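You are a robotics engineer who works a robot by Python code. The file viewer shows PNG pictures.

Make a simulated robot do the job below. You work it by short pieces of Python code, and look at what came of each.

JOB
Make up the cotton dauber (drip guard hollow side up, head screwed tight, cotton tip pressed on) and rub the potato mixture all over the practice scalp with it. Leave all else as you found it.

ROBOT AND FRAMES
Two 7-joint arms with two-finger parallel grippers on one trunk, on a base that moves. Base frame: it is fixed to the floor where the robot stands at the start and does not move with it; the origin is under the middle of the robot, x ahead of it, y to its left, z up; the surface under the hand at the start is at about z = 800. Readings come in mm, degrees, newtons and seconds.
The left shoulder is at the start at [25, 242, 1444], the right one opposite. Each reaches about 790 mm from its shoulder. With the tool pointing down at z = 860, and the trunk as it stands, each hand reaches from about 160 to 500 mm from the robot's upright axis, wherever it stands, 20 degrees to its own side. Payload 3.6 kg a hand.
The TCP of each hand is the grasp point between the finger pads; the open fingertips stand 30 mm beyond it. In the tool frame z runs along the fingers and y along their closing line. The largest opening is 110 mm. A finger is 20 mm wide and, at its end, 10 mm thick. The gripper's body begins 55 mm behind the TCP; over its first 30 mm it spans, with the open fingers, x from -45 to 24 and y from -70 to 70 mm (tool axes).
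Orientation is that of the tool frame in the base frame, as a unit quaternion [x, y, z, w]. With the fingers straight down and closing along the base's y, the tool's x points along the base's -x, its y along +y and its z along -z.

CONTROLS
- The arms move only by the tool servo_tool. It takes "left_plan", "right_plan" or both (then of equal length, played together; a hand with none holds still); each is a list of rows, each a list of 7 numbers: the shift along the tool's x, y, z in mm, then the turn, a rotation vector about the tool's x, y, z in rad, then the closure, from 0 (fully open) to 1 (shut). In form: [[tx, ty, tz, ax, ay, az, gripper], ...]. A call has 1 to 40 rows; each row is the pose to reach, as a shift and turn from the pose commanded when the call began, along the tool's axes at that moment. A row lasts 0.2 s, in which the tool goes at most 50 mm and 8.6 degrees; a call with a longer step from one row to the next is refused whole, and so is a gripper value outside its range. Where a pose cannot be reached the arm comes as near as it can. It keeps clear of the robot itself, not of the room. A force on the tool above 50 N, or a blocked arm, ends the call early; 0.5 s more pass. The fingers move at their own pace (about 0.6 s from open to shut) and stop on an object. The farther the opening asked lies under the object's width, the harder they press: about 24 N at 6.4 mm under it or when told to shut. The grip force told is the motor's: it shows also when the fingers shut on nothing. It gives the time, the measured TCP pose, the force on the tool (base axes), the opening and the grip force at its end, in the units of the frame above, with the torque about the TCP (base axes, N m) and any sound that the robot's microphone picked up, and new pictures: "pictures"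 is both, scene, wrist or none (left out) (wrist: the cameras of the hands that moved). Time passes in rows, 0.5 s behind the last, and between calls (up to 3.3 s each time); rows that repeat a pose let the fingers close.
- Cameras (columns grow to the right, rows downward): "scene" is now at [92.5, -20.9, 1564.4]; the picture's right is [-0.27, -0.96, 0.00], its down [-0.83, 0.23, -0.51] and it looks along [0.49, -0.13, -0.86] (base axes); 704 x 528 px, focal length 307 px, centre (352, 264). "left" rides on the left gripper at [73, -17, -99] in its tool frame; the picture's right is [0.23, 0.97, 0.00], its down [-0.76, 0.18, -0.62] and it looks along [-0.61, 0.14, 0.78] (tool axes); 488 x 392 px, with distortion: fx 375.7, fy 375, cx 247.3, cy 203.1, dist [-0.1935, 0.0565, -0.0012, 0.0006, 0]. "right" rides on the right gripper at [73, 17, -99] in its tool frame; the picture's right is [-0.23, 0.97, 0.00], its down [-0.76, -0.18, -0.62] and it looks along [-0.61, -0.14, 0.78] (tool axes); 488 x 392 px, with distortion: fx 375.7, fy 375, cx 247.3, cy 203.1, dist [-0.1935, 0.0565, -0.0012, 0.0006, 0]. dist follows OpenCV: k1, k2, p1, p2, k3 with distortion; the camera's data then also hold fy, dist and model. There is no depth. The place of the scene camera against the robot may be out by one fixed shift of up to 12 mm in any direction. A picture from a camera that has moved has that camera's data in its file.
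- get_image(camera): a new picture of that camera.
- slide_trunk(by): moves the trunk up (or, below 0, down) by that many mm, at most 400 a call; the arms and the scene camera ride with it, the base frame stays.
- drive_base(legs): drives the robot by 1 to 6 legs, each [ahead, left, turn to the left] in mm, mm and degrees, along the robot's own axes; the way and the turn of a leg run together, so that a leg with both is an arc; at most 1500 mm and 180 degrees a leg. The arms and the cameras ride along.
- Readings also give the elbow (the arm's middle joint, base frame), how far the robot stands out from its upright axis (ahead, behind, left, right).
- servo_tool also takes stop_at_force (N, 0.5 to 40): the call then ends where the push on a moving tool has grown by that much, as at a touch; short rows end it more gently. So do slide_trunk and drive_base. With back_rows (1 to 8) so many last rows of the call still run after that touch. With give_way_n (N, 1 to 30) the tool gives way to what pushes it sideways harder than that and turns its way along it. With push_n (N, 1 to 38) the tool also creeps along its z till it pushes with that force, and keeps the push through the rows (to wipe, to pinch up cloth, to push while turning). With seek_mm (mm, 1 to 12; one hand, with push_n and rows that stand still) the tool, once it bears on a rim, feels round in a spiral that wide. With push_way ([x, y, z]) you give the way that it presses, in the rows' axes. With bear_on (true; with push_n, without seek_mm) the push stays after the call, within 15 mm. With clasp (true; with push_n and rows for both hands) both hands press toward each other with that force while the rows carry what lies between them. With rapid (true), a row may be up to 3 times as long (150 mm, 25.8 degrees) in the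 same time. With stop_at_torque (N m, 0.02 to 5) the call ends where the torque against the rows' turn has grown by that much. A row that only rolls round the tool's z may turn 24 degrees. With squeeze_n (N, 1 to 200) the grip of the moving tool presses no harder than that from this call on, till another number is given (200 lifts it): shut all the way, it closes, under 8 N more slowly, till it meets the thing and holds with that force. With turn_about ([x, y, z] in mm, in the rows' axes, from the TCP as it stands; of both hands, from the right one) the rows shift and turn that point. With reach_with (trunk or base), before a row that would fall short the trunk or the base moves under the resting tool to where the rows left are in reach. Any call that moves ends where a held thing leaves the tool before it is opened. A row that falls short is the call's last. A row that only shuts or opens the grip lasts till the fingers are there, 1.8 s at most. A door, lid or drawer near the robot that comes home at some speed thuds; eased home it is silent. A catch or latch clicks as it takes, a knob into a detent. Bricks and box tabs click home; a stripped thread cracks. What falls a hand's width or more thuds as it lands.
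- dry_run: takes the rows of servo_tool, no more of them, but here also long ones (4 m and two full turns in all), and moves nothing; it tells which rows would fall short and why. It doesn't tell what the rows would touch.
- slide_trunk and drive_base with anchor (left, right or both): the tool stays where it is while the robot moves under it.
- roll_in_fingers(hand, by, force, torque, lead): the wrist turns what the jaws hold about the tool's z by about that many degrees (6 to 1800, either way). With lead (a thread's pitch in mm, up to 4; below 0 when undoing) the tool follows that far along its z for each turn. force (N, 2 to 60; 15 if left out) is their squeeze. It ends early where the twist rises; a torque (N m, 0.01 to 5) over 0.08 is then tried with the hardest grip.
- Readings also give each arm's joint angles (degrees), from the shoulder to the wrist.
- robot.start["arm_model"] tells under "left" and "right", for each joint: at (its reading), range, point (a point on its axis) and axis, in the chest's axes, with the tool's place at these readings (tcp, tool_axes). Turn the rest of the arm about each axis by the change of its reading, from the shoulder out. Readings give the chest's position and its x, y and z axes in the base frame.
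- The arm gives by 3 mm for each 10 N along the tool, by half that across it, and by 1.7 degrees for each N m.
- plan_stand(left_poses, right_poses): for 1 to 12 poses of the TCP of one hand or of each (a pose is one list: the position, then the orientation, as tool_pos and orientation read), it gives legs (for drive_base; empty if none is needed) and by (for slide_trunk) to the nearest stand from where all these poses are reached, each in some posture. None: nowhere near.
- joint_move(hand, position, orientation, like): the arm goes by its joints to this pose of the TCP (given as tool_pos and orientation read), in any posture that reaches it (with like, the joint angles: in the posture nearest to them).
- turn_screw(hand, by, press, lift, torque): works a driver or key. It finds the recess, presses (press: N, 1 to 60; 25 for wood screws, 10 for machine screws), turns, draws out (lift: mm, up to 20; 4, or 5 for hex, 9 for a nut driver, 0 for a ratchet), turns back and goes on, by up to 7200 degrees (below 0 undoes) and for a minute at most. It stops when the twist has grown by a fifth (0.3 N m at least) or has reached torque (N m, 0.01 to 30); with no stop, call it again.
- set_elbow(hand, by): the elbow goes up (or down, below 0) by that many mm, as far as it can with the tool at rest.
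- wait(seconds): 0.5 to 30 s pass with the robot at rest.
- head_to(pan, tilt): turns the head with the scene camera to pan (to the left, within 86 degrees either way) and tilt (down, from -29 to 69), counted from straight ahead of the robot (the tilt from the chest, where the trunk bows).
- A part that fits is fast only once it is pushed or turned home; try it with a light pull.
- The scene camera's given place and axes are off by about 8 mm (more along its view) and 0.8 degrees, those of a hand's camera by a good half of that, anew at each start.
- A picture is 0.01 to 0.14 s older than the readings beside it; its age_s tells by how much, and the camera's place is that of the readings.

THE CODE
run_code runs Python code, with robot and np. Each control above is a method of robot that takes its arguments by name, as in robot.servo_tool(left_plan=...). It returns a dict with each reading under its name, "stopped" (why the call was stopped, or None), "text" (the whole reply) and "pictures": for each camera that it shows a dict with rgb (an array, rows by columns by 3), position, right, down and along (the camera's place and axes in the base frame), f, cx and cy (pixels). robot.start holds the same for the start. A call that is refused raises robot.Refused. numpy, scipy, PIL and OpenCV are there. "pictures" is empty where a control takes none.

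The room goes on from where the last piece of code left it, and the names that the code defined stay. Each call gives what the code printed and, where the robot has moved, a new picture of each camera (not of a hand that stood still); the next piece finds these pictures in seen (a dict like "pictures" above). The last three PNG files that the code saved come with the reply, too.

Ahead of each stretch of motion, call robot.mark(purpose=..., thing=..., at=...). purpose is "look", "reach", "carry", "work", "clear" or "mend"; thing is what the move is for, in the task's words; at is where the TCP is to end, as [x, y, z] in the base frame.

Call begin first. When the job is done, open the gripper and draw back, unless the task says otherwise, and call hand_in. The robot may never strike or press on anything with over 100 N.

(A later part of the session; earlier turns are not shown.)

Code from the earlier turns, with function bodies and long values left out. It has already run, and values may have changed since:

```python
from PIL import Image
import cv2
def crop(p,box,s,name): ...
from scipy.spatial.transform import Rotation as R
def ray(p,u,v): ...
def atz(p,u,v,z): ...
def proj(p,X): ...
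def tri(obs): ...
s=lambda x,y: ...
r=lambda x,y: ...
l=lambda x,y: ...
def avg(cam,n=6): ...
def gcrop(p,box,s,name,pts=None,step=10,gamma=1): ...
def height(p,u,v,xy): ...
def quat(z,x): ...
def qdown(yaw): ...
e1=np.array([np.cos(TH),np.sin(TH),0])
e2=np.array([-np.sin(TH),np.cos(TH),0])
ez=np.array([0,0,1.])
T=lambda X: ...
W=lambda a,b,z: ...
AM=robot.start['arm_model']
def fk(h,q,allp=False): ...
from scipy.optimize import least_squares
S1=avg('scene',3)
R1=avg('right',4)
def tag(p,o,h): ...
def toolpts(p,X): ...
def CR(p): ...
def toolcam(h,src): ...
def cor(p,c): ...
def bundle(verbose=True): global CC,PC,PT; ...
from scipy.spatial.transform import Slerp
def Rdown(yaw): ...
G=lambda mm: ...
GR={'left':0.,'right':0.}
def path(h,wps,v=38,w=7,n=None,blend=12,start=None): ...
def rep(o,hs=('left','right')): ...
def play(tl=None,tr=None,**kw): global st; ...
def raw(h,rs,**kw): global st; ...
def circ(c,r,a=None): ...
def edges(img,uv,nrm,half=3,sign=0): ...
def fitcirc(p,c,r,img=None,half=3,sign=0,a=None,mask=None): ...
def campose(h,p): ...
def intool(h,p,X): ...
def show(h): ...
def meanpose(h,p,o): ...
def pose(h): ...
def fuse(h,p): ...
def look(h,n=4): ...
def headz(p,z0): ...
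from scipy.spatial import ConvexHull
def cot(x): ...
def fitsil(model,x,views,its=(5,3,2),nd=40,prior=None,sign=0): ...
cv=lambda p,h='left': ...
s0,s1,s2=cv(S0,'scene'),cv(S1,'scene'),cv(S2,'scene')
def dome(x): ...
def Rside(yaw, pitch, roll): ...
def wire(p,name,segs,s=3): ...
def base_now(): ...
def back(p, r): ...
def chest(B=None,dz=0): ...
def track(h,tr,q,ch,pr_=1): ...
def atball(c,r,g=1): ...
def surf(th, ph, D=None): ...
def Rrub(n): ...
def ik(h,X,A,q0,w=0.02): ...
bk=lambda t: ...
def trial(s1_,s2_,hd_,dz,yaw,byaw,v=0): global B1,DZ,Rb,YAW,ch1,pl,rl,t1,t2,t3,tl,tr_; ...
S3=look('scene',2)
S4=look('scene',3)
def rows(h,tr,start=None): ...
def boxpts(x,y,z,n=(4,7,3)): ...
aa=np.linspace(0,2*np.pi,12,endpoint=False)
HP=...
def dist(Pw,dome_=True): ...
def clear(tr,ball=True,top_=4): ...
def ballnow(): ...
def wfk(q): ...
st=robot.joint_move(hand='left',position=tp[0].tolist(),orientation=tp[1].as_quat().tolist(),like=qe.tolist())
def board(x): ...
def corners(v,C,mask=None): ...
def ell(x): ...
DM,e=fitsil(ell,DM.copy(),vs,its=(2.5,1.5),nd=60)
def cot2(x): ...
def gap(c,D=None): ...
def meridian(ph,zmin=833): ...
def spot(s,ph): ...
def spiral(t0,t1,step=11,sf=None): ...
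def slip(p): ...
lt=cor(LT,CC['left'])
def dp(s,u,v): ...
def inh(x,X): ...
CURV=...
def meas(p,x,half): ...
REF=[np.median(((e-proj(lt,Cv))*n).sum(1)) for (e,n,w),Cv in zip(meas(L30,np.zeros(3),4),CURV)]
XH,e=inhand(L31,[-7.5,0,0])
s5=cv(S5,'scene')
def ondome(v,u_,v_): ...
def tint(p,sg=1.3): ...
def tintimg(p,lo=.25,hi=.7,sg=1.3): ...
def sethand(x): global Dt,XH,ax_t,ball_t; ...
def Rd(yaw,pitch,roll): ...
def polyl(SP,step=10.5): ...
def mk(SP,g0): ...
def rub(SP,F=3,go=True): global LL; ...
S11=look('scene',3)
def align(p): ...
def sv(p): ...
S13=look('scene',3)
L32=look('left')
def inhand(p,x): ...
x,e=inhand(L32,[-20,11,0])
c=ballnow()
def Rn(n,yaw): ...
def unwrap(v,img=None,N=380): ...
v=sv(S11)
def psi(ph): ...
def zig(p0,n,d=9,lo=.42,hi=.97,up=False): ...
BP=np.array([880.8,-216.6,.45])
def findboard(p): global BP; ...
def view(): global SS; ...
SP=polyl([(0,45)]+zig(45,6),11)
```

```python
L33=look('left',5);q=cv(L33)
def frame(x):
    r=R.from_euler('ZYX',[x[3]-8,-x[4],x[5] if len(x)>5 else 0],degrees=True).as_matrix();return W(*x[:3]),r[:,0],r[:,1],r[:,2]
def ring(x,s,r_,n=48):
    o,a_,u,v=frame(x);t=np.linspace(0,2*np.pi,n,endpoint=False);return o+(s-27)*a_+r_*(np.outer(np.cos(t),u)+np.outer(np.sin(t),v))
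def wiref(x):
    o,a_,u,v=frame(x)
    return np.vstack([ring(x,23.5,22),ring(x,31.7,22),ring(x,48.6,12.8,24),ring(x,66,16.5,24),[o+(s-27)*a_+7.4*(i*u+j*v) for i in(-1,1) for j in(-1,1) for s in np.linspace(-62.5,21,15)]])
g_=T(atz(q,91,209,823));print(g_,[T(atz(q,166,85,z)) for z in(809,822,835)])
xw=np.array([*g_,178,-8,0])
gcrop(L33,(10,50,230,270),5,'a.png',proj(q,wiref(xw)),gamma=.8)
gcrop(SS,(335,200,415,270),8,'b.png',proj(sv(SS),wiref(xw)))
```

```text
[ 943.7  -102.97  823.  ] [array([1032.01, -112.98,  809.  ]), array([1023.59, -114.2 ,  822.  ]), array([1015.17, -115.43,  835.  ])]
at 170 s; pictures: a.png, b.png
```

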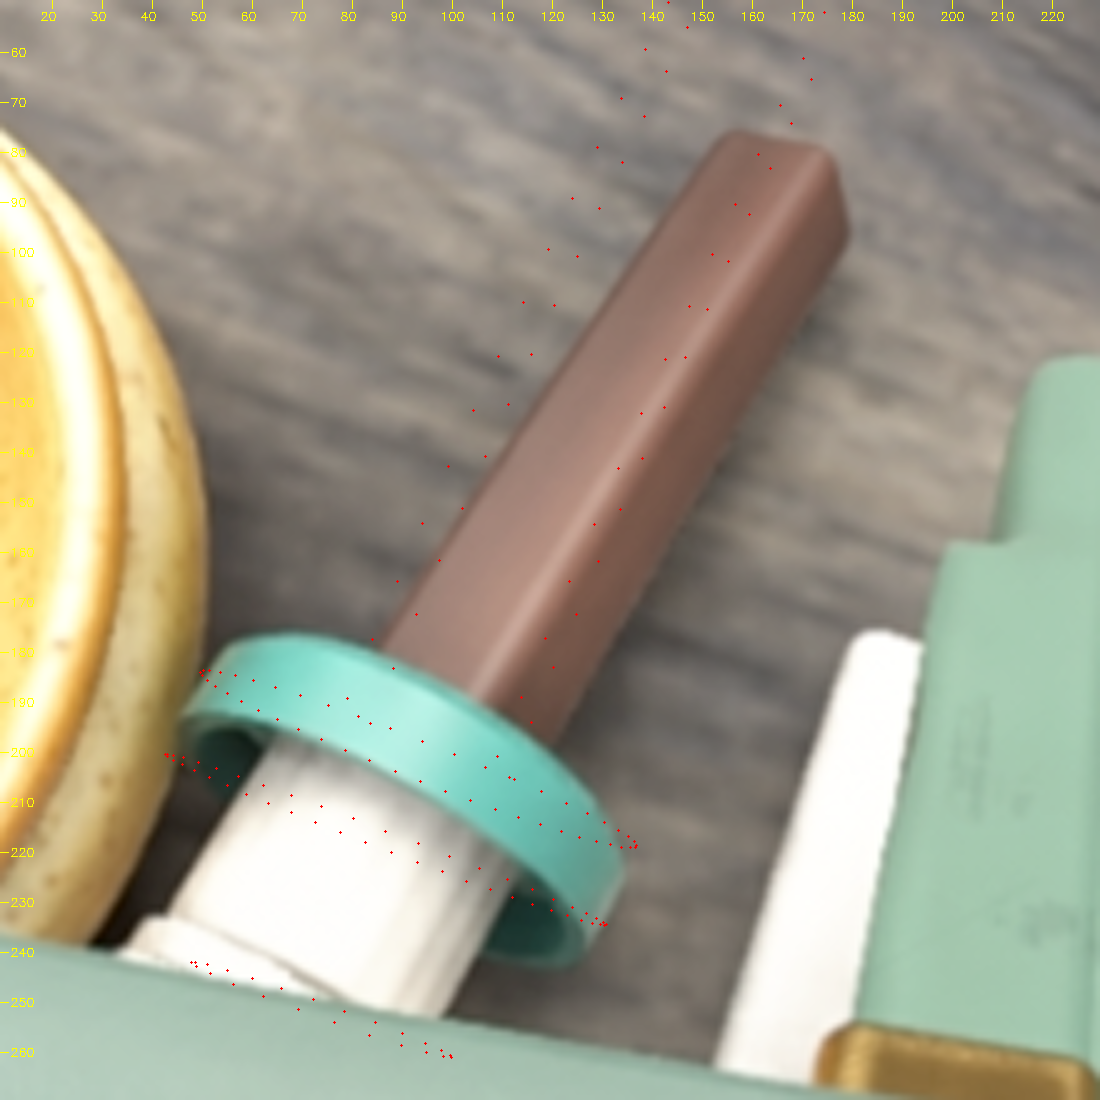

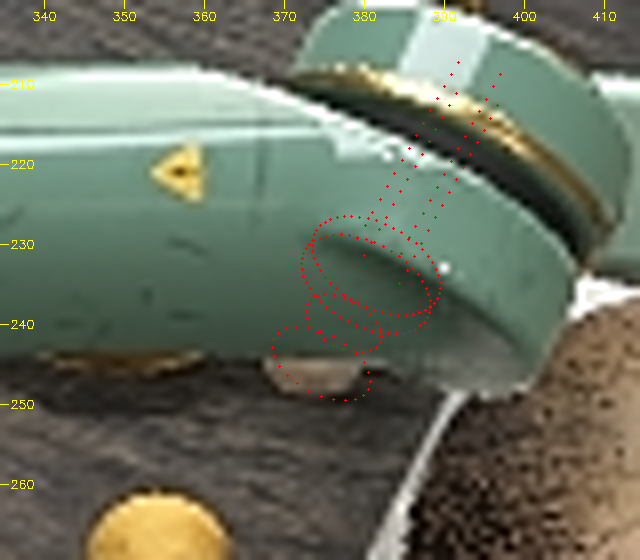

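```python
def hbox(x,s0=-62.5,s1=21):
    o,a_,u,v=frame(x);t=np.linspace(0,2*np.pi,24,endpoint=False)+.01;cs=np.c_[np.sign(np.cos(t))*5.9+2*np.cos(t),np.sign(np.sin(t))*5.9+2*np.sin(t)]
    return np.vstack([o+(s-27)*a_+k*(np.outer(cs[:,0],u)+np.outer(cs[:,1],v)) for s,k in((s0,.78),(s0+.6,.93),(s0+2,1),(s1,1))])
def gcyl(x):return np.vstack([ring(x,21.1,20),ring(x,23.3,22),ring(x,31.7,22)])
def hcyl(x):return np.vstack([ring(x,25,12.85),ring(x,48.6,12.85)])
def hulld(v,M,pts):
    eq=ConvexHull(proj(v,M)).equations;return (np.array(pts)@eq[:,:2].T+eq[:,2]).max(1)
def snap(v,M,pts,half=2.5):
    eq=ConvexHull(proj(v,M)).equations;pts=np.array(pts,float);n=eq[(pts@eq[:,:2].T+eq[:,2]).argmax(1),:2];e,w=edges(v['rgb'].astype(float),pts,n,half);return np.where(w[:,None]>2,e,pts)
P_=lambda L:[(10+x/5-.5,50+y/5-.5) for x,y in L]
hp_=P_([(395,625),(470,505),(550,385),(630,265),(700,160),(745,129),(810,140),(840,180),(850,230),(800,335),(730,455),(660,570),(580,705)])
gp_=P_([(185,715),(215,660),(290,632),(370,645),(480,690),(570,760),(622,850),(605,925),(570,966),(510,955),(215,775)])
f=lambda x:np.r_[hulld(q,hbox(x),hp_),hulld(q,gcyl(x),gp_),(x[2]-823)*.7]
xw=least_squares(f,[*g_,173.5,9,0],loss='soft_l1').x
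hp_,gp_=snap(q,hbox(xw),hp_),snap(q,gcyl(xw),gp_);o=least_squares(f,xw,loss='soft_l1');xw=o.x;print(xw,np.abs(o.fun).mean(),hbox(xw)[:,2].min(),gcyl(xw)[:,2].min())
gcrop(L33,(10,50,230,270),4,'a.png',proj(q,wiref(xw)),gamma=.8)
o_,a_,u_,v_=frame(xw);gpnt=o_+(-22-27)*a_;Rk=Rside(xw[3]-180,72,0);ktcp=gpnt-Rk.apply([0,0,20.5]);print(T(gpnt),T(ktcp))
HD={k:HP.pop(k) for k in('guard','head')};HP['fing']=np.vstack([boxpts((-10,10),(-27,27),(5,30),(2,2,3)),boxpts((-10,10),(-34,34),(-55,5),(2,2,6))])
a,b=pose('left');GR['left']=1
tk=path('left',[(a+W(15,18,22),Slerp([0,1],R.concatenate([b,Rk]))(.5),G(28)),(ktcp-Rk.apply([0,0,55]),Rk,G(34))],v=25,blend=10)
clear(tk+[(ktcp,Rk,0)],False,6);print(robot.dry_run(left_plan=rows('left',tk+[(ktcp,Rk,G(34))]))['text'])
```

```text
[ 943.41 -102.62  819.66  172.56    6.25   18.26] 0.6740033048409856 800.7439954926768 797.4215639131628
[ 991.71 -108.93  814.33] [ 985.43 -108.11  833.82]
[(('fing', 'table'), (2.2, 8)), (('fing', 'board'), (6.2, 8)), (('fing', 'bowl2'), (9.1, 8)), (('body', 'bowl2'), (21.2, 8)), (('body', 'dome'), (21.9, 8)), (('fing', 'dome'), (37.3, 0))]
every row is in reach
at 170 s; pictures: scene, a.png
```

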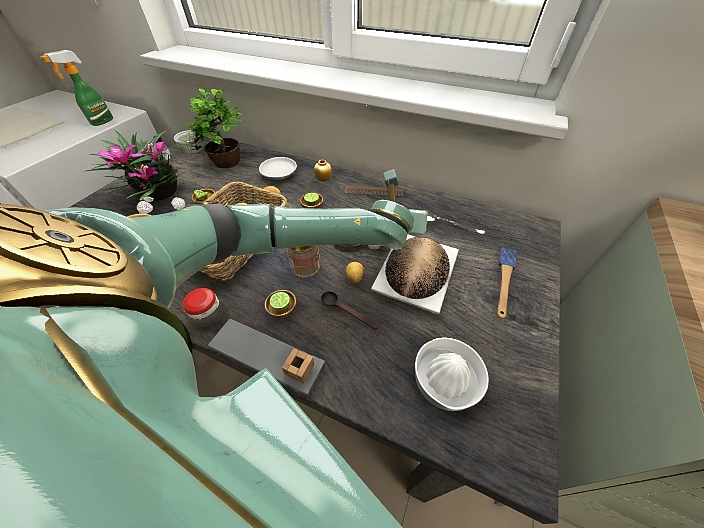

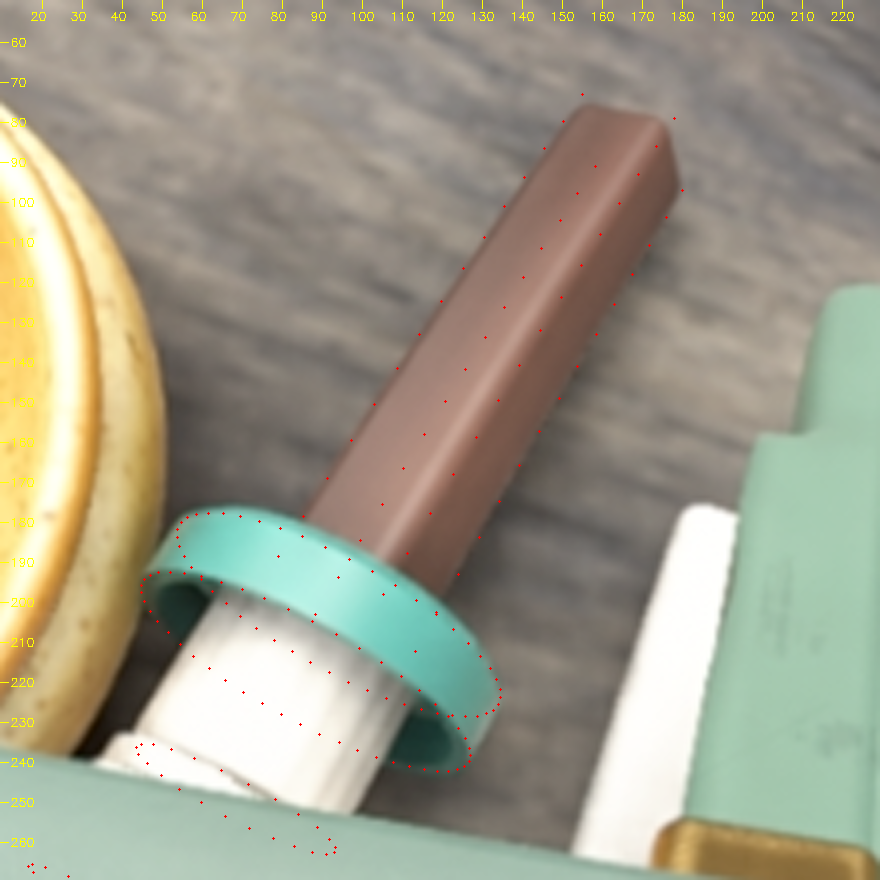

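```python
robot.mark(purpose="mend",thing="cotton dauber",at=ktcp.tolist())
play(tl=tk);a,b=show('left');L34=look('left',4);q2=cv(L34)
gcrop(L34,(130,0,350,280),4,'a.png',proj(q2,wiref(np.r_[xw[:5],0])),gamma=.8)
S14=look('scene',3);gcrop(S14,(320,195,465,315),7,'b.png')
```

```text
t 171.6 stopped None
left T [ 969.77 -106.57  885.9 ] z [ 30.65  -4.24 -95.09] x [ 0.94 -0.13  0.31] F [0.2, 0.2, -0.1] M [0.03, 0.02, 0.04] open 35.1 0.1 q [62.4, 45.1, -57.6, 64.6, 81.7, -82.5, -128.8]
  > left joints allow a turn about the tool's z of: [40.0, -300.0]
left pose [ 969.3  -106.75  886.08] z [ 17.44  -2.44 -54.53] x [ 0.94 -0.13  0.31]
at 172 s; pictures: scene, left, a.png, b.png
```

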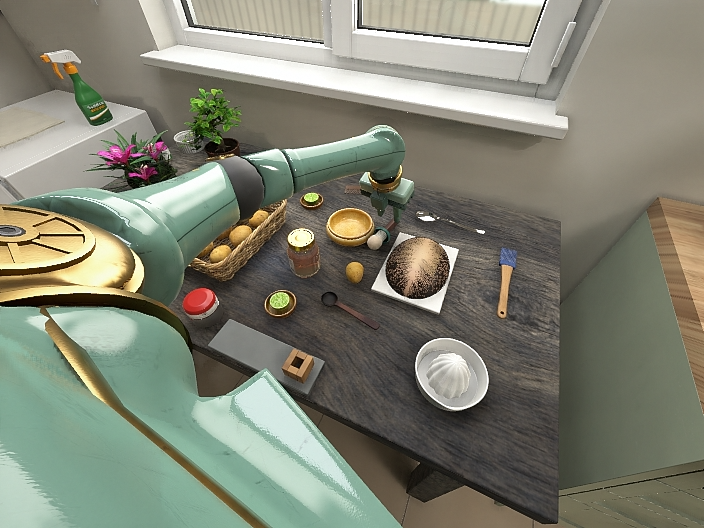

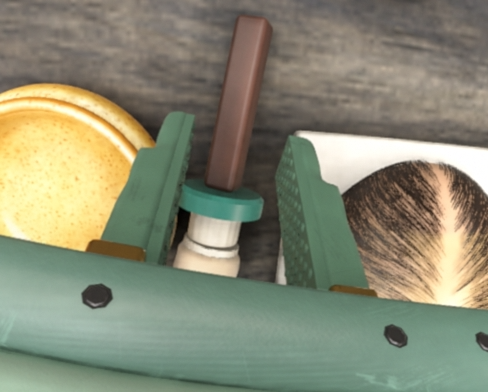

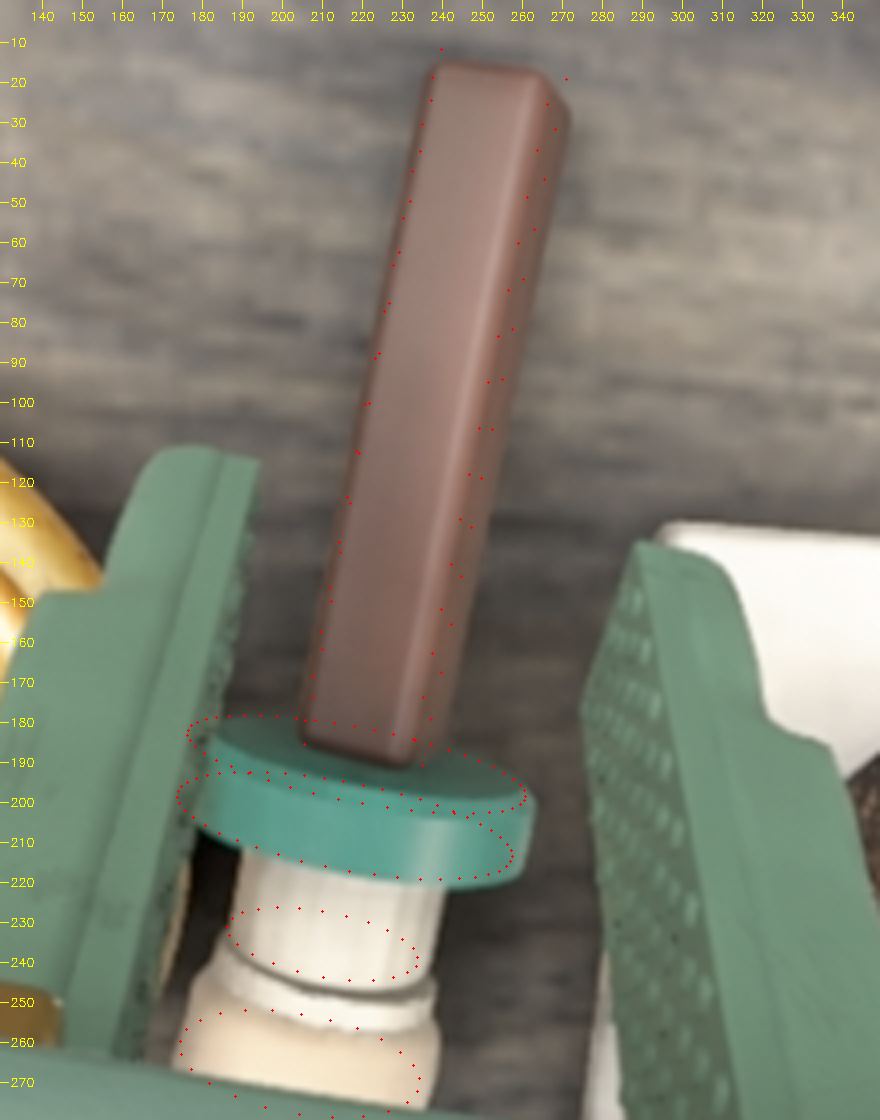

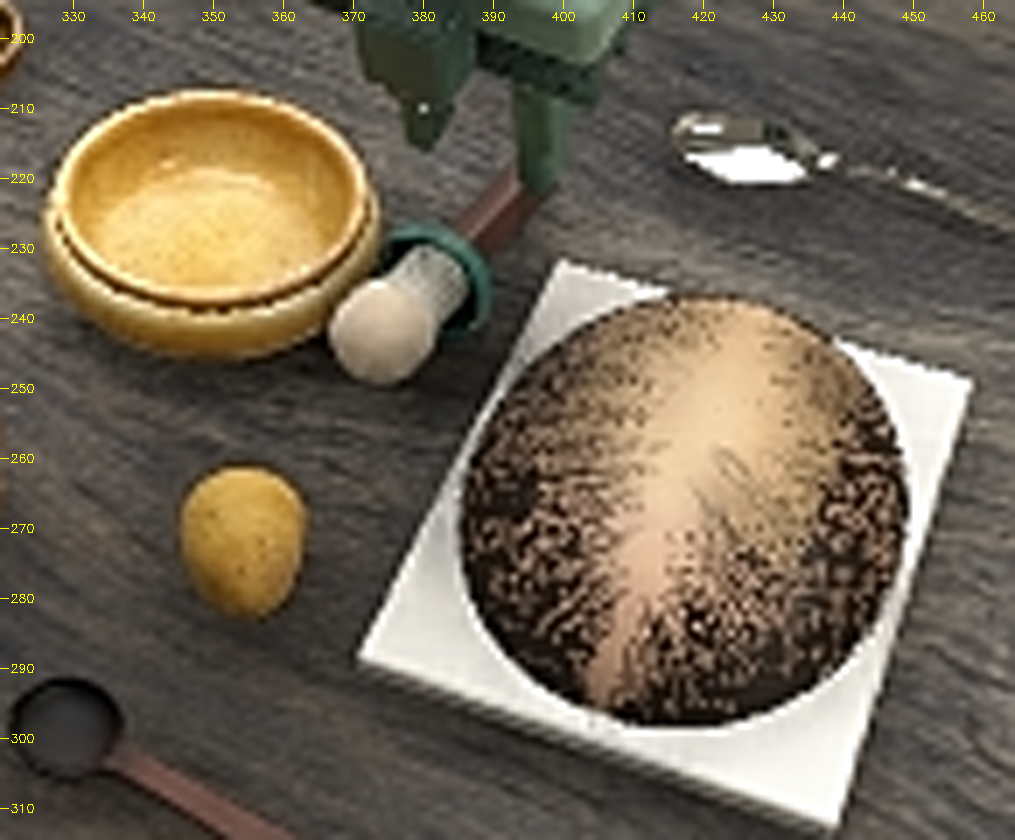

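```python
P2=lambda L:[(130+x/4-.5,y/4-.5) for x,y in L]
hp2=P2([(303,700),(335,540),(368,380),(400,220),(427,85),(450,62),(520,66),(556,88),(571,125),(540,270),(510,420),(480,570),(450,715)])
gp2=P2([(500,772),(535,800),(528,850),(500,886),(380,880),(300,864),(230,842)])
f=lambda x:np.r_[hulld(q,hbox(x,x[6]),hp_),hulld(q,gcyl(x),gp_),hulld(q2,hbox(x,x[6]),hp2),hulld(q2,gcyl(x),gp2)]
xw=least_squares(f,np.r_[xw[:6],-62],loss='soft_l1').x
hp2,gp2=snap(q2,hbox(xw,xw[6]),hp2),snap(q2,gcyl(xw),gp2);o=least_squares(f,xw,loss='soft_l1');xw=o.x;print(xw,np.abs(o.fun).mean(),hbox(xw)[:,2].min(),gcyl(xw)[:,2].min())
o_,a_,u_,v_=frame(xw);gpnt=o_+(-25-27)*a_;ktcp=gpnt-Rk.apply([0,0,20.5]);ktcp[2]=max(ktcp[2],834);print(T(gpnt),T(ktcp))
tk=path('left',[(ktcp,Rk,G(34))],v=6);clear(tk,False)
play(tl=tk,stop_at_force=4);a,b=show('left')
L35=look('left');gcrop(L35,(130,0,350,280),3,'a.png',proj(cv(L35),wiref(xw)),gamma=.8)
```

```text
[ 943.18 -103.22  821.53  172.17    5.64   11.67  -61.39] 0.8942350207141366 804.0021362583103 799.306144843519
[ 994.44 -110.27  816.42] [ 988.16 -109.45  835.91]
[(('fing', 'table'), (4.3, 10)), (('fing', 'board'), (4.8, 10)), (('fing', 'bowl2'), (10.6, 4)), (('body', 'bowl2'), (23.3, 10))]
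t 174.7 stopped None
left T [ 989.25 -107.97  835.1 ] z [ 31.02  -3.55 -95.  ] x [ 0.94 -0.12  0.31] F [-0.2, 0.1, -0.4] M [0.02, 0.02, -0.06] open 35.1 0.1 q [62.1, 37.0, -57.7, 48.2, 77.1, -72.8, -139.0]
  > left joints allow a turn about the tool's z of: [30.0, -320.0]
left pose [ 988.98 -107.45  835.42] z [ 17.74  -2.09 -54.44] x [ 0.94 -0.12  0.31]
at 175 s; pictures: scene, left, a.png
```

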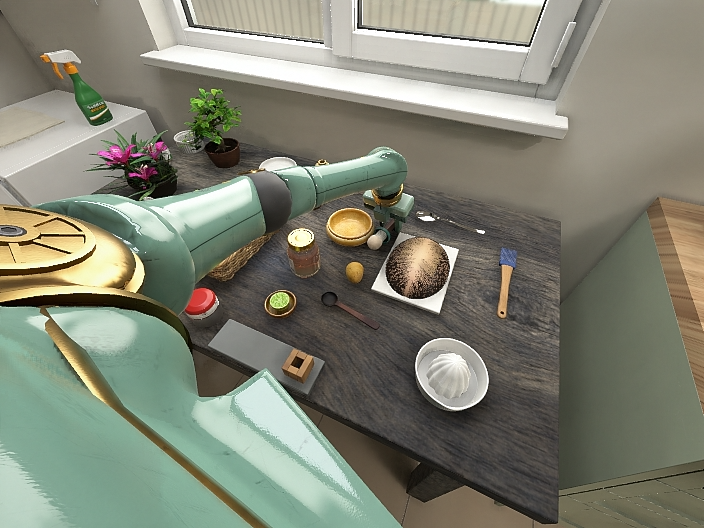

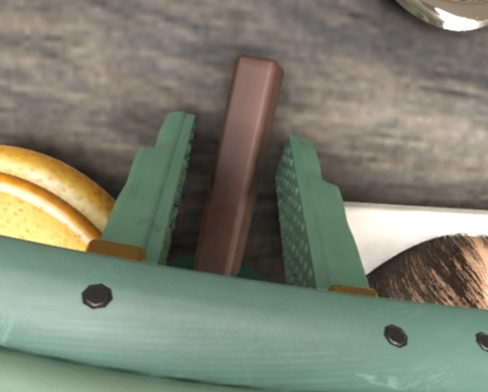

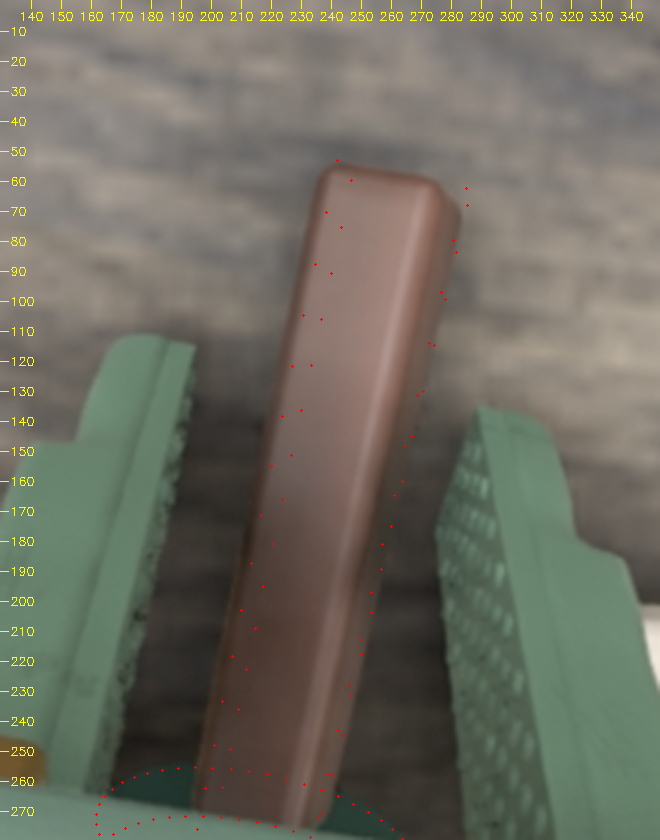

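```python
raw('left',[[0,.7,0,0,0,0,G(26)],[0,1,0,0,0,0,G(20)],[0,1,0,0,0,0,1]],squeeze_n=200)
a,b=pose('left');DG_t=b.inv().apply(o_-a);DA_t=b.inv().apply(a_);print(DG_t,DA_t)
if 13<st['left_opening']<17.5:
    play(tl=path('left',[(a+W(-6,-3,45),b,1),(a+W(-35,-15,90),b,1)],v=22,blend=8))
L36=look('left');S15=look('scene',3)
gcrop(L36,(130,0,350,280),3,'a.png',gamma=.8);gcrop(S15,(320,165,465,315),6,'b.png')
```

```text
t 176.3 stopped None
left T [ 990.03 -109.18  836.2 ] z [ 30.64  -3.78 -95.12] x [ 0.94 -0.12  0.31] F [-0.3, -0.7, 1.2] M [0.0, 0.07, -0.01] open 14.9 24.1 q [62.2, 36.8, -57.7, 47.7, 77.2, -73.1, -139.1]
  > left joints allow a turn about the tool's z of: [30.0, -320.0]
[-48.7    0.04  -0.91] [-0.92 -0.01 -0.4 ]
t 177.9 stopped None
left T [ 953.74 -123.97  925.7 ] z [ 31.01  -3.77 -94.99] x [ 0.94 -0.12  0.31] F [0.5, 0.2, -0.7] M [0.01, 0.01, 0.0] open 14.9 24.4 q [63.8, 47.7, -56.9, 74.8, 84.1, -90.9, -118.8]
  > left joints allow a turn about the tool's z of: [50.0, -290.0]
at 178 s; pictures: scene, left, a.png, b.png
```

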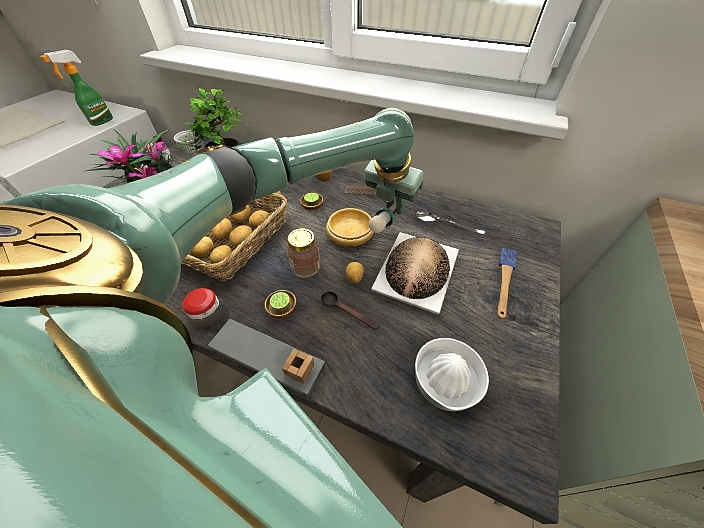

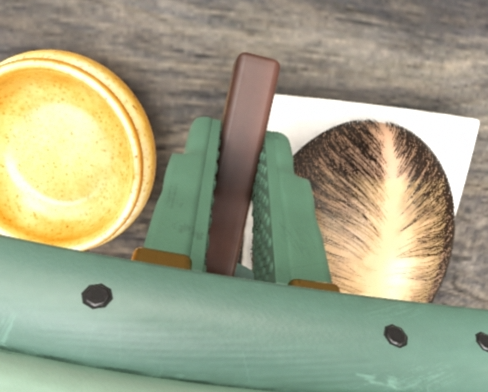

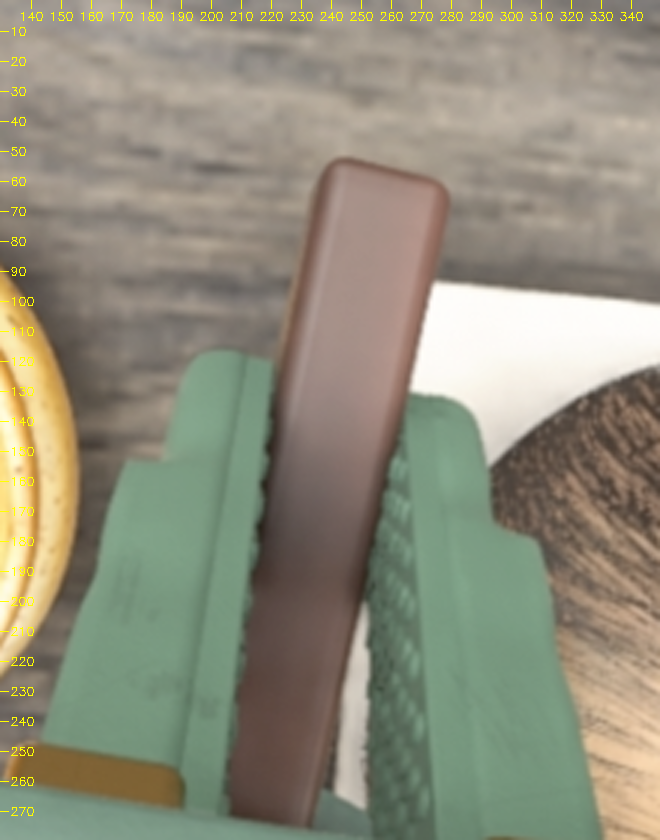

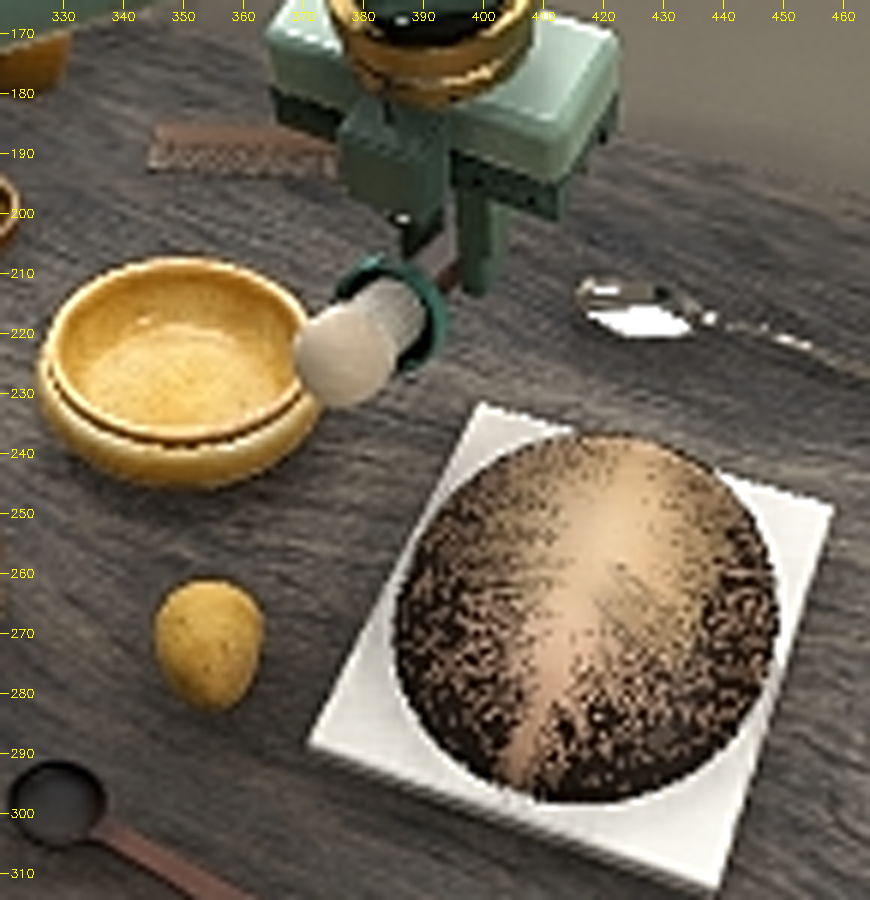

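```python
b0,rb0=base_now();ch=chest()
def RR(z,x):return R.from_quat(quat(z,x))
Rh_=rb0*R.from_euler('z',-12,degrees=True);Xr,Yr=Rh_.apply([1,0,0]),Rh_.apply([0,1,0])
Gc=b0+rb0.apply([440,0,1020]);print(T(Gc))
DA_t=np.array([DA_t[0],0,DA_t[2]]);DA_t/=np.linalg.norm(DA_t);DF_t=np.array([DA_t[2],0,-DA_t[0]])
fd=-Yr*np.cos(np.radians(10))-ez*np.sin(np.radians(10))
RLA=RR(fd,-Xr)*RR(DF_t,DA_t).inv();pLA=Gc-RLA.apply(DG_t)
RRA=RR(Yr,-Xr);GR_t=np.array([-2,0,18.]);pRA=Gc-RRA.apply(GR_t)
pb=np.radians(30);zB=Yr*np.cos(pb)-ez*np.sin(pb);aB=-Yr*np.sin(pb)-ez*np.cos(pb)
GcB=Gc-Yr*25-ez*20
RRB=RR(zB,aB);pRB=GcB-RRB.apply(GR_t)
RLB=RR(aB,Xr);pLB=GcB-aB*(6+3+30)
def dist(Pw,dome_=True,old=dist):
    D=old(Pw);X=np.c_[Pw@e1,Pw@e2,Pw[:,2]];cy=lambda c,r,z:np.hypot(np.maximum(0,np.linalg.norm(X[:,:2]-c,axis=1)-r),np.maximum(0,X[:,2]-z))
    D['juicer']=np.minimum(cy((657,-339),64,842),cy((655,-337),33,884));return D
HP['cam']=boxpts((55,110),(-42,42),(-135,-85),(3,3,3))
ar,br=pose('right')
tr_=path('right',[(ar+W(25,40,150),Slerp([0,1],R.concatenate([br,RRA]))(.45),G(85)),(pRA-RRA.apply([0,0,60]),RRA,G(62))],blend=40,v=32)
tl=path('left',[(W(860,-230,1000),Slerp([0,1],R.concatenate([pose('left')[1],RLA]))(.35),1),(pLA,RLA,1)],n=max(len(tr_),15),blend=40)
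tr_=path('right',[(ar+W(25,40,150),Slerp([0,1],R.concatenate([br,RRA]))(.45),G(85)),(pRA-RRA.apply([0,0,60]),RRA,G(62))],blend=40,n=len(tl))
clear(tl,False);clear(tr_,False)
Lx=[(pLA,RLA,1),(pLA-fd*50,RLA,G(40)),(pLB-aB*105,RLB,G(34)),(pLB,RLB,G(34))]
Rx=[(pRA,RRA,G(62)),(pRA,RRA,G(44)),(pRB,RRB,G(44)),(pRB,RRB,G(44))]
clear(Rx,False)
print(len(tl),robot.dry_run(left_plan=rows('left',tl+Lx),right_plan=rows('right',tr_+Rx))['text'])
_=track('left',tl[4::5]+Lx,np.array(st['left_joint angles']),ch,1)
def ikr(p,r,q0,h='right',w=.05):
    rg=np.array(AM[h]['range']);X=ch[1].T@(p-ch[0]);A=ch[1].T@r.as_matrix()
    def f(q):
        x,a=fk(h,q);return np.r_[x-X,200*R.from_matrix(a@A.T).as_rotvec(),w*(q-q0)]
    o=least_squares(f,np.clip(q0,rg[:,0]+1,rg[:,1]-1),bounds=(rg[:,0],rg[:,1]));return o.x,round(np.linalg.norm(o.fun[:6]),1)
qq=np.array(st['right_joint angles'])
for p,r,g in tr_[2::3]+Rx:qq,e=ikr(p,r,qq);print(qq.round(),e)
```

```text
[ 667.76 -440.38 1020.  ]
[(('fing', 'dome'), (55.3, 0)), (('fing', 'bowl2'), (55.5, 0)), (('body', 'juicer'), (77.9, 14)), (('fing', 'board'), (89.0, 0))]
[(('body', 'table'), (87.6, 0)), (('fing', 'table'), (106.7, 3)), (('fing', 'juicer'), (152.6, 14)), (('wrist', 'table'), (157.2, 0))]
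[(('fing', 'juicer'), (121.8, 1)), (('body', 'juicer'), (142.4, 1)), (('body', 'table'), (150.0, 1)), (('cam', 'table'), (156.2, 2))]
15 right hand would fall short: row 7, 8, 9, 10, 11, 12, 13, 14, 15, 16, 17, 18, 19 (row 7: joint 5, 6 at its end (1 is at the shoulder); short by 26.0 mm and 7.0 degrees; another posture of the arm reaches the last pose; with reach_with the robot looks for a place from which the rows are in reach)
0 [  59.   52.  -49.   95.  102.  -87. -111.] 0.0 elbow [ 642.   75. 1111.] wrist [ 838. -134. 1155.]
1 [  46.   43.  -40.  104.  106.  -69. -116.] 0.0 elbow [ 625.   45. 1051.] wrist [ 787. -185. 1119.]
2 [  35.   25.  -36.  102.  108.  -55. -132.] 0.0 elbow [587. -29. 979.] wrist [ 741. -263. 1054.]
3 [  36.   25.  -36.  102.  109.  -54. -132.] 0.0 elbow [587. -29. 980.] wrist [ 741. -263. 1054.]
4 [  35.   30.  -32.  101.  118.  -59. -135.] 0.0 elbow [591.  -3. 990.] wrist [ 767. -221. 1062.]
5 [  86.   30.  -64.  102.  134. -104.  -88.] 0.1 elbow [ 705.  -53. 1184.] wrist [ 742. -320. 1289.]
6 [ 74.  23. -66. 102. 117. -98. -89.] 0.0 elbow [ 692.  -87. 1119.] wrist [ 715. -364. 1198.]
[-15.   6.  13. 135. 146. 150. 121.] 0.0
[-10.   9.  21. 139. 164. 164. 123.] 0.0
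[ -1.  -6.  21. 137. 164. 164. 126.] 27.5
[ 11. -23.  25. 126. 164. 164. 126.] 22.9
[ 24. -23.  24. 113. 164. 164. 130.] 48.1
[ 27. -23.  19. 107. 164. 164. 130.] 66.5
[ 27. -23.  19. 107. 164. 164. 130.] 66.5
[ 21. -19.   5. 119. 164. 147.  64.] 0.1
[ 21. -19.   5. 119. 164. 147.  64.] 0.0
at 178 s; pictures: scene
```

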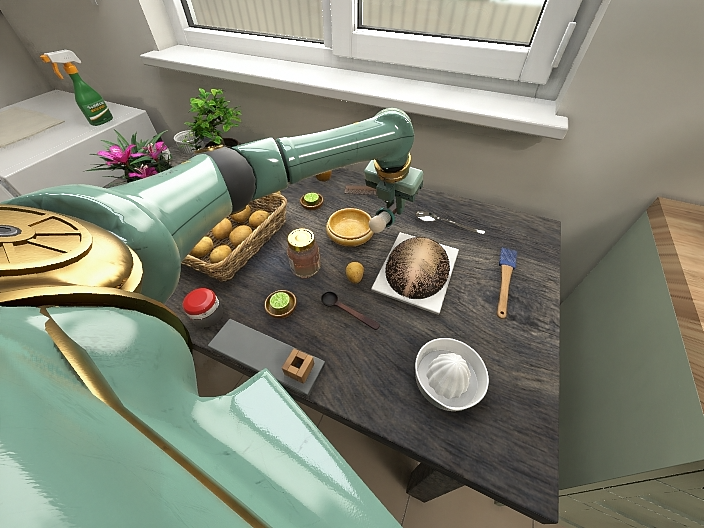

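```python
def wfk(q,h='left'):
    x,A,pts=fk(h,q,True);return ch[1]@x+ch[0],R.from_matrix(ch[1]@A),pts@ch[1].T+ch[0]
qr0=np.array(st['right_joint angles']);ppre=pRA-RRA.apply([0,0,60])
zS=R.from_euler('z',55,degrees=True).apply(e1);RRS=RR(zS,ez);pRS=W(559.6,-93.7,905.3)-RRS.apply(GR_t)
for seed in ([15,20,-10,105,45,-105,0],[15,20,-10,105,45,-105,120],[15,20,-10,105,-130,105,120]):
    qe,e=ikr(ppre,RRA,np.array(seed,float));print('pre',qe.round(),e,T(wfk(qe,'right')[2][3]).round())
    tj=[(*wfk(qr0+(qe-qr0)*u,'right')[:2],1) for u in np.linspace(0,1,21)];print([T(p).round().tolist() for p,r,g in tj[::4]]);clear(tj,False,2)
    qq=qe
    for nm,p,r in (('A',pRA,RRA),('B',pRB,RRB),('A',pRA,RRA),('S+',pRS+50*ez,RRS),('S',pRS,RRS)):qq,e=ikr(p,r,qq);print(' ',nm,qq.round(),e,T(wfk(qq,'right')[2][3]).round())
clear([(pRS,RRS,0)],False)
```

```text
pre [ 11.  12.  -5. 113. 118. -83.  51.] 0.1 [ 258. -618.  920.]
[[394.0, -639.0, 780.0], [477.0, -758.0, 833.0], [576.0, -789.0, 953.0], [644.0, -714.0, 1062.0], [657.0, -588.0, 1088.0], [625.0, -506.0, 1020.0]]
[(('body', 'table'), (83.3, 0)), (('fing', 'table'), (125.1, 0))]
  A [ 14.   5. -11. 111. 108. -80.  52.] 0.0 [ 288. -583.  917.]
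  B [  25.   14.  -18.  119.   96. -100.   -5.] 0.1 [ 321. -644.  941.]
  A [ 15.   8. -14. 110. 108. -75.  50.] 0.1 [ 286. -599.  919.]
  S+ [-22. -23. -47.  99.  62. -44. 105.] 0.2 [ 170. -366.  968.]
  S [-19. -21. -44.  90.  75. -40.  92.] 0.1 [ 180. -381.  956.]
pre [  11.   -2.    5.  113.  117. -103.   60.] 0.1 [ 284. -548.  913.]
[[394.0, -639.0, 780.0], [476.0, -764.0, 837.0], [570.0, -795.0, 965.0], [634.0, -716.0, 1076.0], [648.0, -587.0, 1096.0], [625.0, -506.0, 1020.0]]
[(('body', 'table'), (83.3, 0)), (('fing', 'table'), (125.1, 0))]
  A [  13.  -10.    1.  111.  107. -101.   57.] 0.0 [ 308. -509.  919.]
  B [  21.   -1.   -7.  119.   98. -121.   -3.] 0.1 [ 335. -565.  927.]
  A [ 13.  -8.  -1. 111. 107. -98.  56.] 0.1 [ 304. -519.  918.]
  S+ [-22. -23. -47.  99.  62. -44. 105.] 0.2 [ 170. -366.  968.]
  S [-19. -21. -44.  90.  75. -40.  92.] 0.1 [ 180. -381.  956.]
pre [  11.   -6.    8.  113. -133.  109.  172.] 0.1 [ 293. -530.  915.]
[[394.0, -639.0, 780.0], [343.0, -776.0, 859.0], [317.0, -783.0, 1028.0], [369.0, -663.0, 1150.0], [495.0, -529.0, 1138.0], [625.0, -506.0, 1020.0]]
[(('body', 'table'), (83.3, 0)), (('fing', 'table'), (125.1, 0))]
  A [  13.  -13.    3.  111. -140.  105.  172.] 0.0 [ 313. -493.  923.]
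  B [  25.   16.  -19.  119. -143.   97.  115.] 0.1 [ 320. -653.  944.]
  A [  13.  -14.    4.  111. -140.  106.  172.] 0.1 [ 314. -491.  923.]
  S+ [  7.  -6. -72.  99.  16. -17. 172.] 0.3 [ 264. -489.  914.]
  S [  9.  -4. -74.  90.  14.  -5. 170.] 0.0 [ 270. -498.  914.]
[(('body', 'block'), (47.7, 0)), (('fing', 'block'), (51.3, 0)), (('body', 'tray'), (53.0, 0)), (('wrist', 'table'), (61.2, 0))]
at 178 s; pictures: none, as the robot has not moved
```

```python
Rup=RR(rb0.apply([.62,.3,-.72]),rb0.apply([-.75,0,-.65]));pup=b0+rb0.apply([370,-215,990])
tr_=path('right',[(ar+W(20,10,140),Slerp([0,1],R.concatenate([br,Rup]))(.5),G(85)),(pup,Rup,G(62))],blend=40,n=len(tl))
clear(tr_,False);dr=robot.dry_run(left_plan=rows('left',tl),right_plan=rows('right',tr_))['text'];print(T(pup),dr)
if dr.startswith('every'):
    robot.mark(purpose="mend",thing="cotton dauber",at=pLA.tolist())
    play(tl=tl,tr=tr_);ch=chest()
    qr0=np.array(st['right_joint angles']);qe,e=ikr(ppre,RRA,np.array([14,16,-8,113,110,-85,50.]))
    tj=[(*wfk(qr0+(qe-qr0)*u,'right')[:2],1) for u in np.linspace(0,1,21)];print(qe,e,[T(p).round().tolist() for p,r,g in tj[::2]]);clear(tj,False,3)
```

```text
[(('body', 'table'), (85.8, 0)), (('fing', 'table'), (116.3, 3)), (('wrist', 'table'), (154.2, 0)), (('cam', 'table'), (180.7, 0))]
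[ 529.38 -619.2   990.  ] right hand would fall short: row 5, 6, 7, 8, 9, 10, 11, 12, 13, 14, 15 (row 5: joint 4 at its end (1 is at the shoulder); short by 7.0 mm and 1.0 degrees; the last pose is in reach with the trunk moved by 50.0 mm; with reach_with the robot looks for a place from which the rows are in reach)
at 178 s; pictures: scene
```

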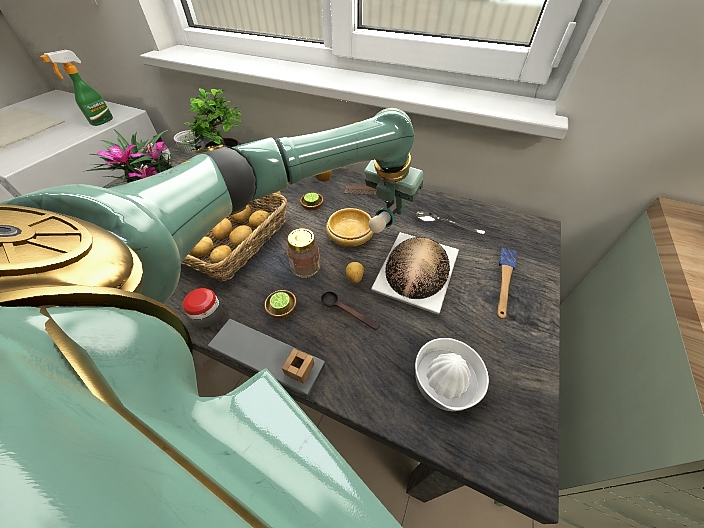

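```python
def dist(Pw,dome_=True,old=dist):
    D=old(Pw);X=np.c_[Pw@e1,Pw@e2,Pw[:,2]];D['counter']=np.linalg.norm(np.maximum(0,np.c_[595-X[:,0],X[:,1]+660,X[:,2]-905]),axis=1);return D
print('counter corner',T(tri([(s2,514,220),(cv(S4,'scene'),622,482),(cv(S3,'scene'),277,243)])[0]))
qr0=np.array(st['right_joint angles'])
for seed in ([14,16,-8,113,110,-85,50.],[20,35,-20,113,120,-55,35.]):
    qe,e=ikr(ppre,RRA,np.array(seed));tj=[(*wfk(qr0+(qe-qr0)*u,'right')[:2],1) for u in np.linspace(0,1,21)];print('direct',qe.round(),[T(p).round().tolist() for p,r,g in tj[::4]]);clear(tj,False,3)
Rup=RR(rb0.apply([.75,.2,-.62]),rb0.apply([-.65,0,-.75]));pup=b0+rb0.apply([480,-215,990])
tr_=path('right',[(ar+W(75,-5,140),Slerp([0,1],R.concatenate([br,Rup]))(.3),G(85)),(pup,Rup,G(62))],blend=30,n=len(tl))
clear(tr_,False);dr=robot.dry_run(left_plan=rows('left',tl),right_plan=rows('right',tr_))['text'];print(T(pup),dr)
```

```text
counter corner [ 613.6  -667.34  912.42]
direct [ 11.  13.  -6. 113. 118. -82.  51.] [[394.0, -639.0, 780.0], [477.0, -758.0, 833.0], [576.0, -789.0, 953.0], [645.0, -714.0, 1061.0], [658.0, -588.0, 1087.0], [625.0, -506.0, 1020.0]]
[(('fing', 'counter'), (15.5, 8)), (('body', 'counter'), (32.9, 10)), (('wrist', 'counter'), (62.8, 20))]
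direct [ 17.  33. -23. 113. 125. -56.  37.] [[394.0, -639.0, 780.0], [487.0, -746.0, 832.0], [594.0, -771.0, 943.0], [665.0, -700.0, 1046.0], [672.0, -583.0, 1076.0], [625.0, -506.0, 1020.0]]
[(('fing', 'counter'), (3.2, 8)), (('body', 'counter'), (23.4, 10)), (('wrist', 'counter'), (62.8, 20))]
[(('fing', 'counter'), (31.5, 11)), (('body', 'table'), (83.9, 0)), (('body', 'counter'), (97.2, 14)), (('fing', 'table'), (103.2, 3))]
[ 632.94 -656.28  990.  ] every row is in reach
at 178 s; pictures: scene
```

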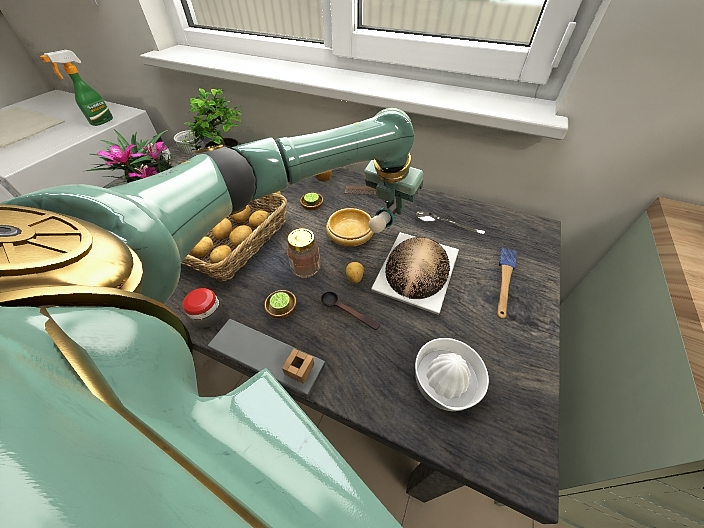

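```python
pup=b0+rb0.apply([490,-190,1020])
tr_=path('right',[(ar+W(85,10,150),Slerp([0,1],R.concatenate([br,Rup]))(.3),G(85)),(pup,Rup,G(62))],blend=30,n=len(tl))
clear(tr_,False);dr=robot.dry_run(left_plan=rows('left',tl),right_plan=rows('right',tr_))['text'];print(T(pup),dr)
if dr.startswith('every'):
    robot.mark(purpose="mend",thing="cotton dauber",at=pLA.tolist())
    play(tl=tl,tr=tr_);ch=chest()
    qr0=np.array(st['right_joint angles']);qe,e=ikr(ppre,RRA,np.array([14,16,-8,113,110,-85,50.]))
    tj=[(*wfk(qr0+(qe-qr0)*u,'right')[:2],1) for u in np.linspace(0,1,21)];print(qe,e,[T(p).round().tolist() for p,r,g in tj[::2]]);clear(tj,False,3)
    print('glass',T(atz(cv(S3,'scene'),252,203,912)),'scale',T(atz(cv(S3,'scene'),290,150,912)))
```

```text
[(('fing', 'counter'), (44.8, 10)), (('body', 'table'), (83.2, 0)), (('fing', 'table'), (95.8, 3)), (('cam', 'counter'), (115.3, 14))]
[ 650.79 -636.12 1020.  ] every row is in reach
t 181.3 stopped None
left T [ 715.2  -447.92 1023.6 ] z [-13.31 -97.74 -16.44] x [ 0.99 -0.15  0.07] F [0.1, -0.3, 0.1] M [0.0, -0.02, 0.04] open 14.9 23.8 q [38.4, 28.1, -40.7, 102.4, 109.9, -49.7, -132.7]
right T [ 649.79 -637.07 1021.3 ] z [ 77.93  -6.42 -62.34] x [-0.6   0.22 -0.77] F [-0.3, -0.3, 0.1] M [0.04, -0.01, 0.0] open 62.9 0.0 q [18.7, -8.1, 1.7, 132.7, 147.4, 116.9, 135.3]
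  > left joints allow a turn about the tool's z of: [40.0, -350.0]
  > right joints allow a turn about the tool's z of: [0.0, -340.0]
[ 11.24  13.18  -5.78 113.52 117.79 -81.78  51.38] 0.0 [[650.0, -636.0, 1021.0], [660.0, -692.0, 1037.0], [664.0, -733.0, 1068.0], [665.0, -752.0, 1108.0], [666.0, -747.0, 1148.0], [667.0, -720.0, 1179.0], [669.0, -675.0, 1192.0], [668.0, -622.0, 1182.0], [662.0, -569.0, 1147.0], [648.0, -528.0, 1091.0], [625.0, -506.0, 1020.0]]
[(('wrist', 'counter'), (62.8, 20)), (('body', 'counter'), (64.1, 20)), (('fing', 'counter'), (86.1, 0))]
glass [ 783.8  -813.23  912.  ] scale [  813.63 -1148.93   912.  ]
at 181 s; pictures: scene, right, left
```

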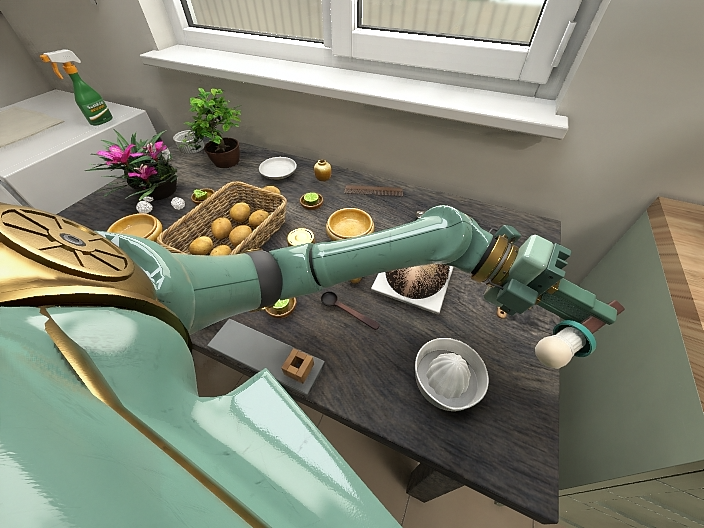

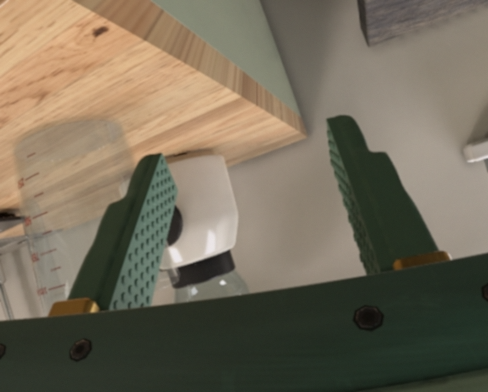

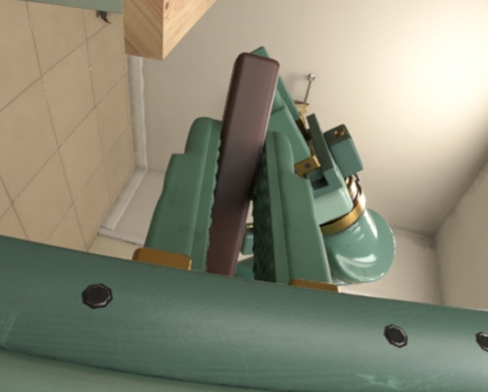

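```python
R2=look('right');r2=cv(R2,'right');s3=cv(S3,'scene');s1=cv(S1,'scene')
cb=W(784,-813,912)
cupw=np.vstack([circ(cb,42),circ(cb+150*ez,52)])
ims=[]
for v,bx in ((s3,(190,115,300,225)),(s1,(495,80,605,190))):
    gcrop(v,bx,4,'a.png',proj(v,cupw));ims.append(np.array(Image.open('a.png')))
gcrop(r2,(0,100,160,320),2,'a.png',proj(r2,cupw));ims.append(np.array(Image.open('a.png')))
Image.fromarray(np.hstack(ims)).save('a.png')
def dist(Pw,dome_=True,old=dist):
    D=old(Pw);X=np.c_[Pw@e1,Pw@e2,Pw[:,2]];D['cup']=np.hypot(np.maximum(0,np.linalg.norm(X[:,:2]-[784,-813],axis=1)-60),np.maximum(0,X[:,2]-1075));return D
HP['fing']=np.vstack([boxpts((-10,10),(-42,42),(5,30),(2,2,3)),boxpts((-10,10),(-48,48),(-55,5),(2,2,6))])
clear(tj,False,4)
```

```text
[(('fing', 'cup'), (40.0, 7)), (('wrist', 'counter'), (62.8, 20)), (('body', 'counter'), (64.1, 20)), (('fing', 'counter'), (84.1, 0))]
at 181 s; pictures: a.png
```

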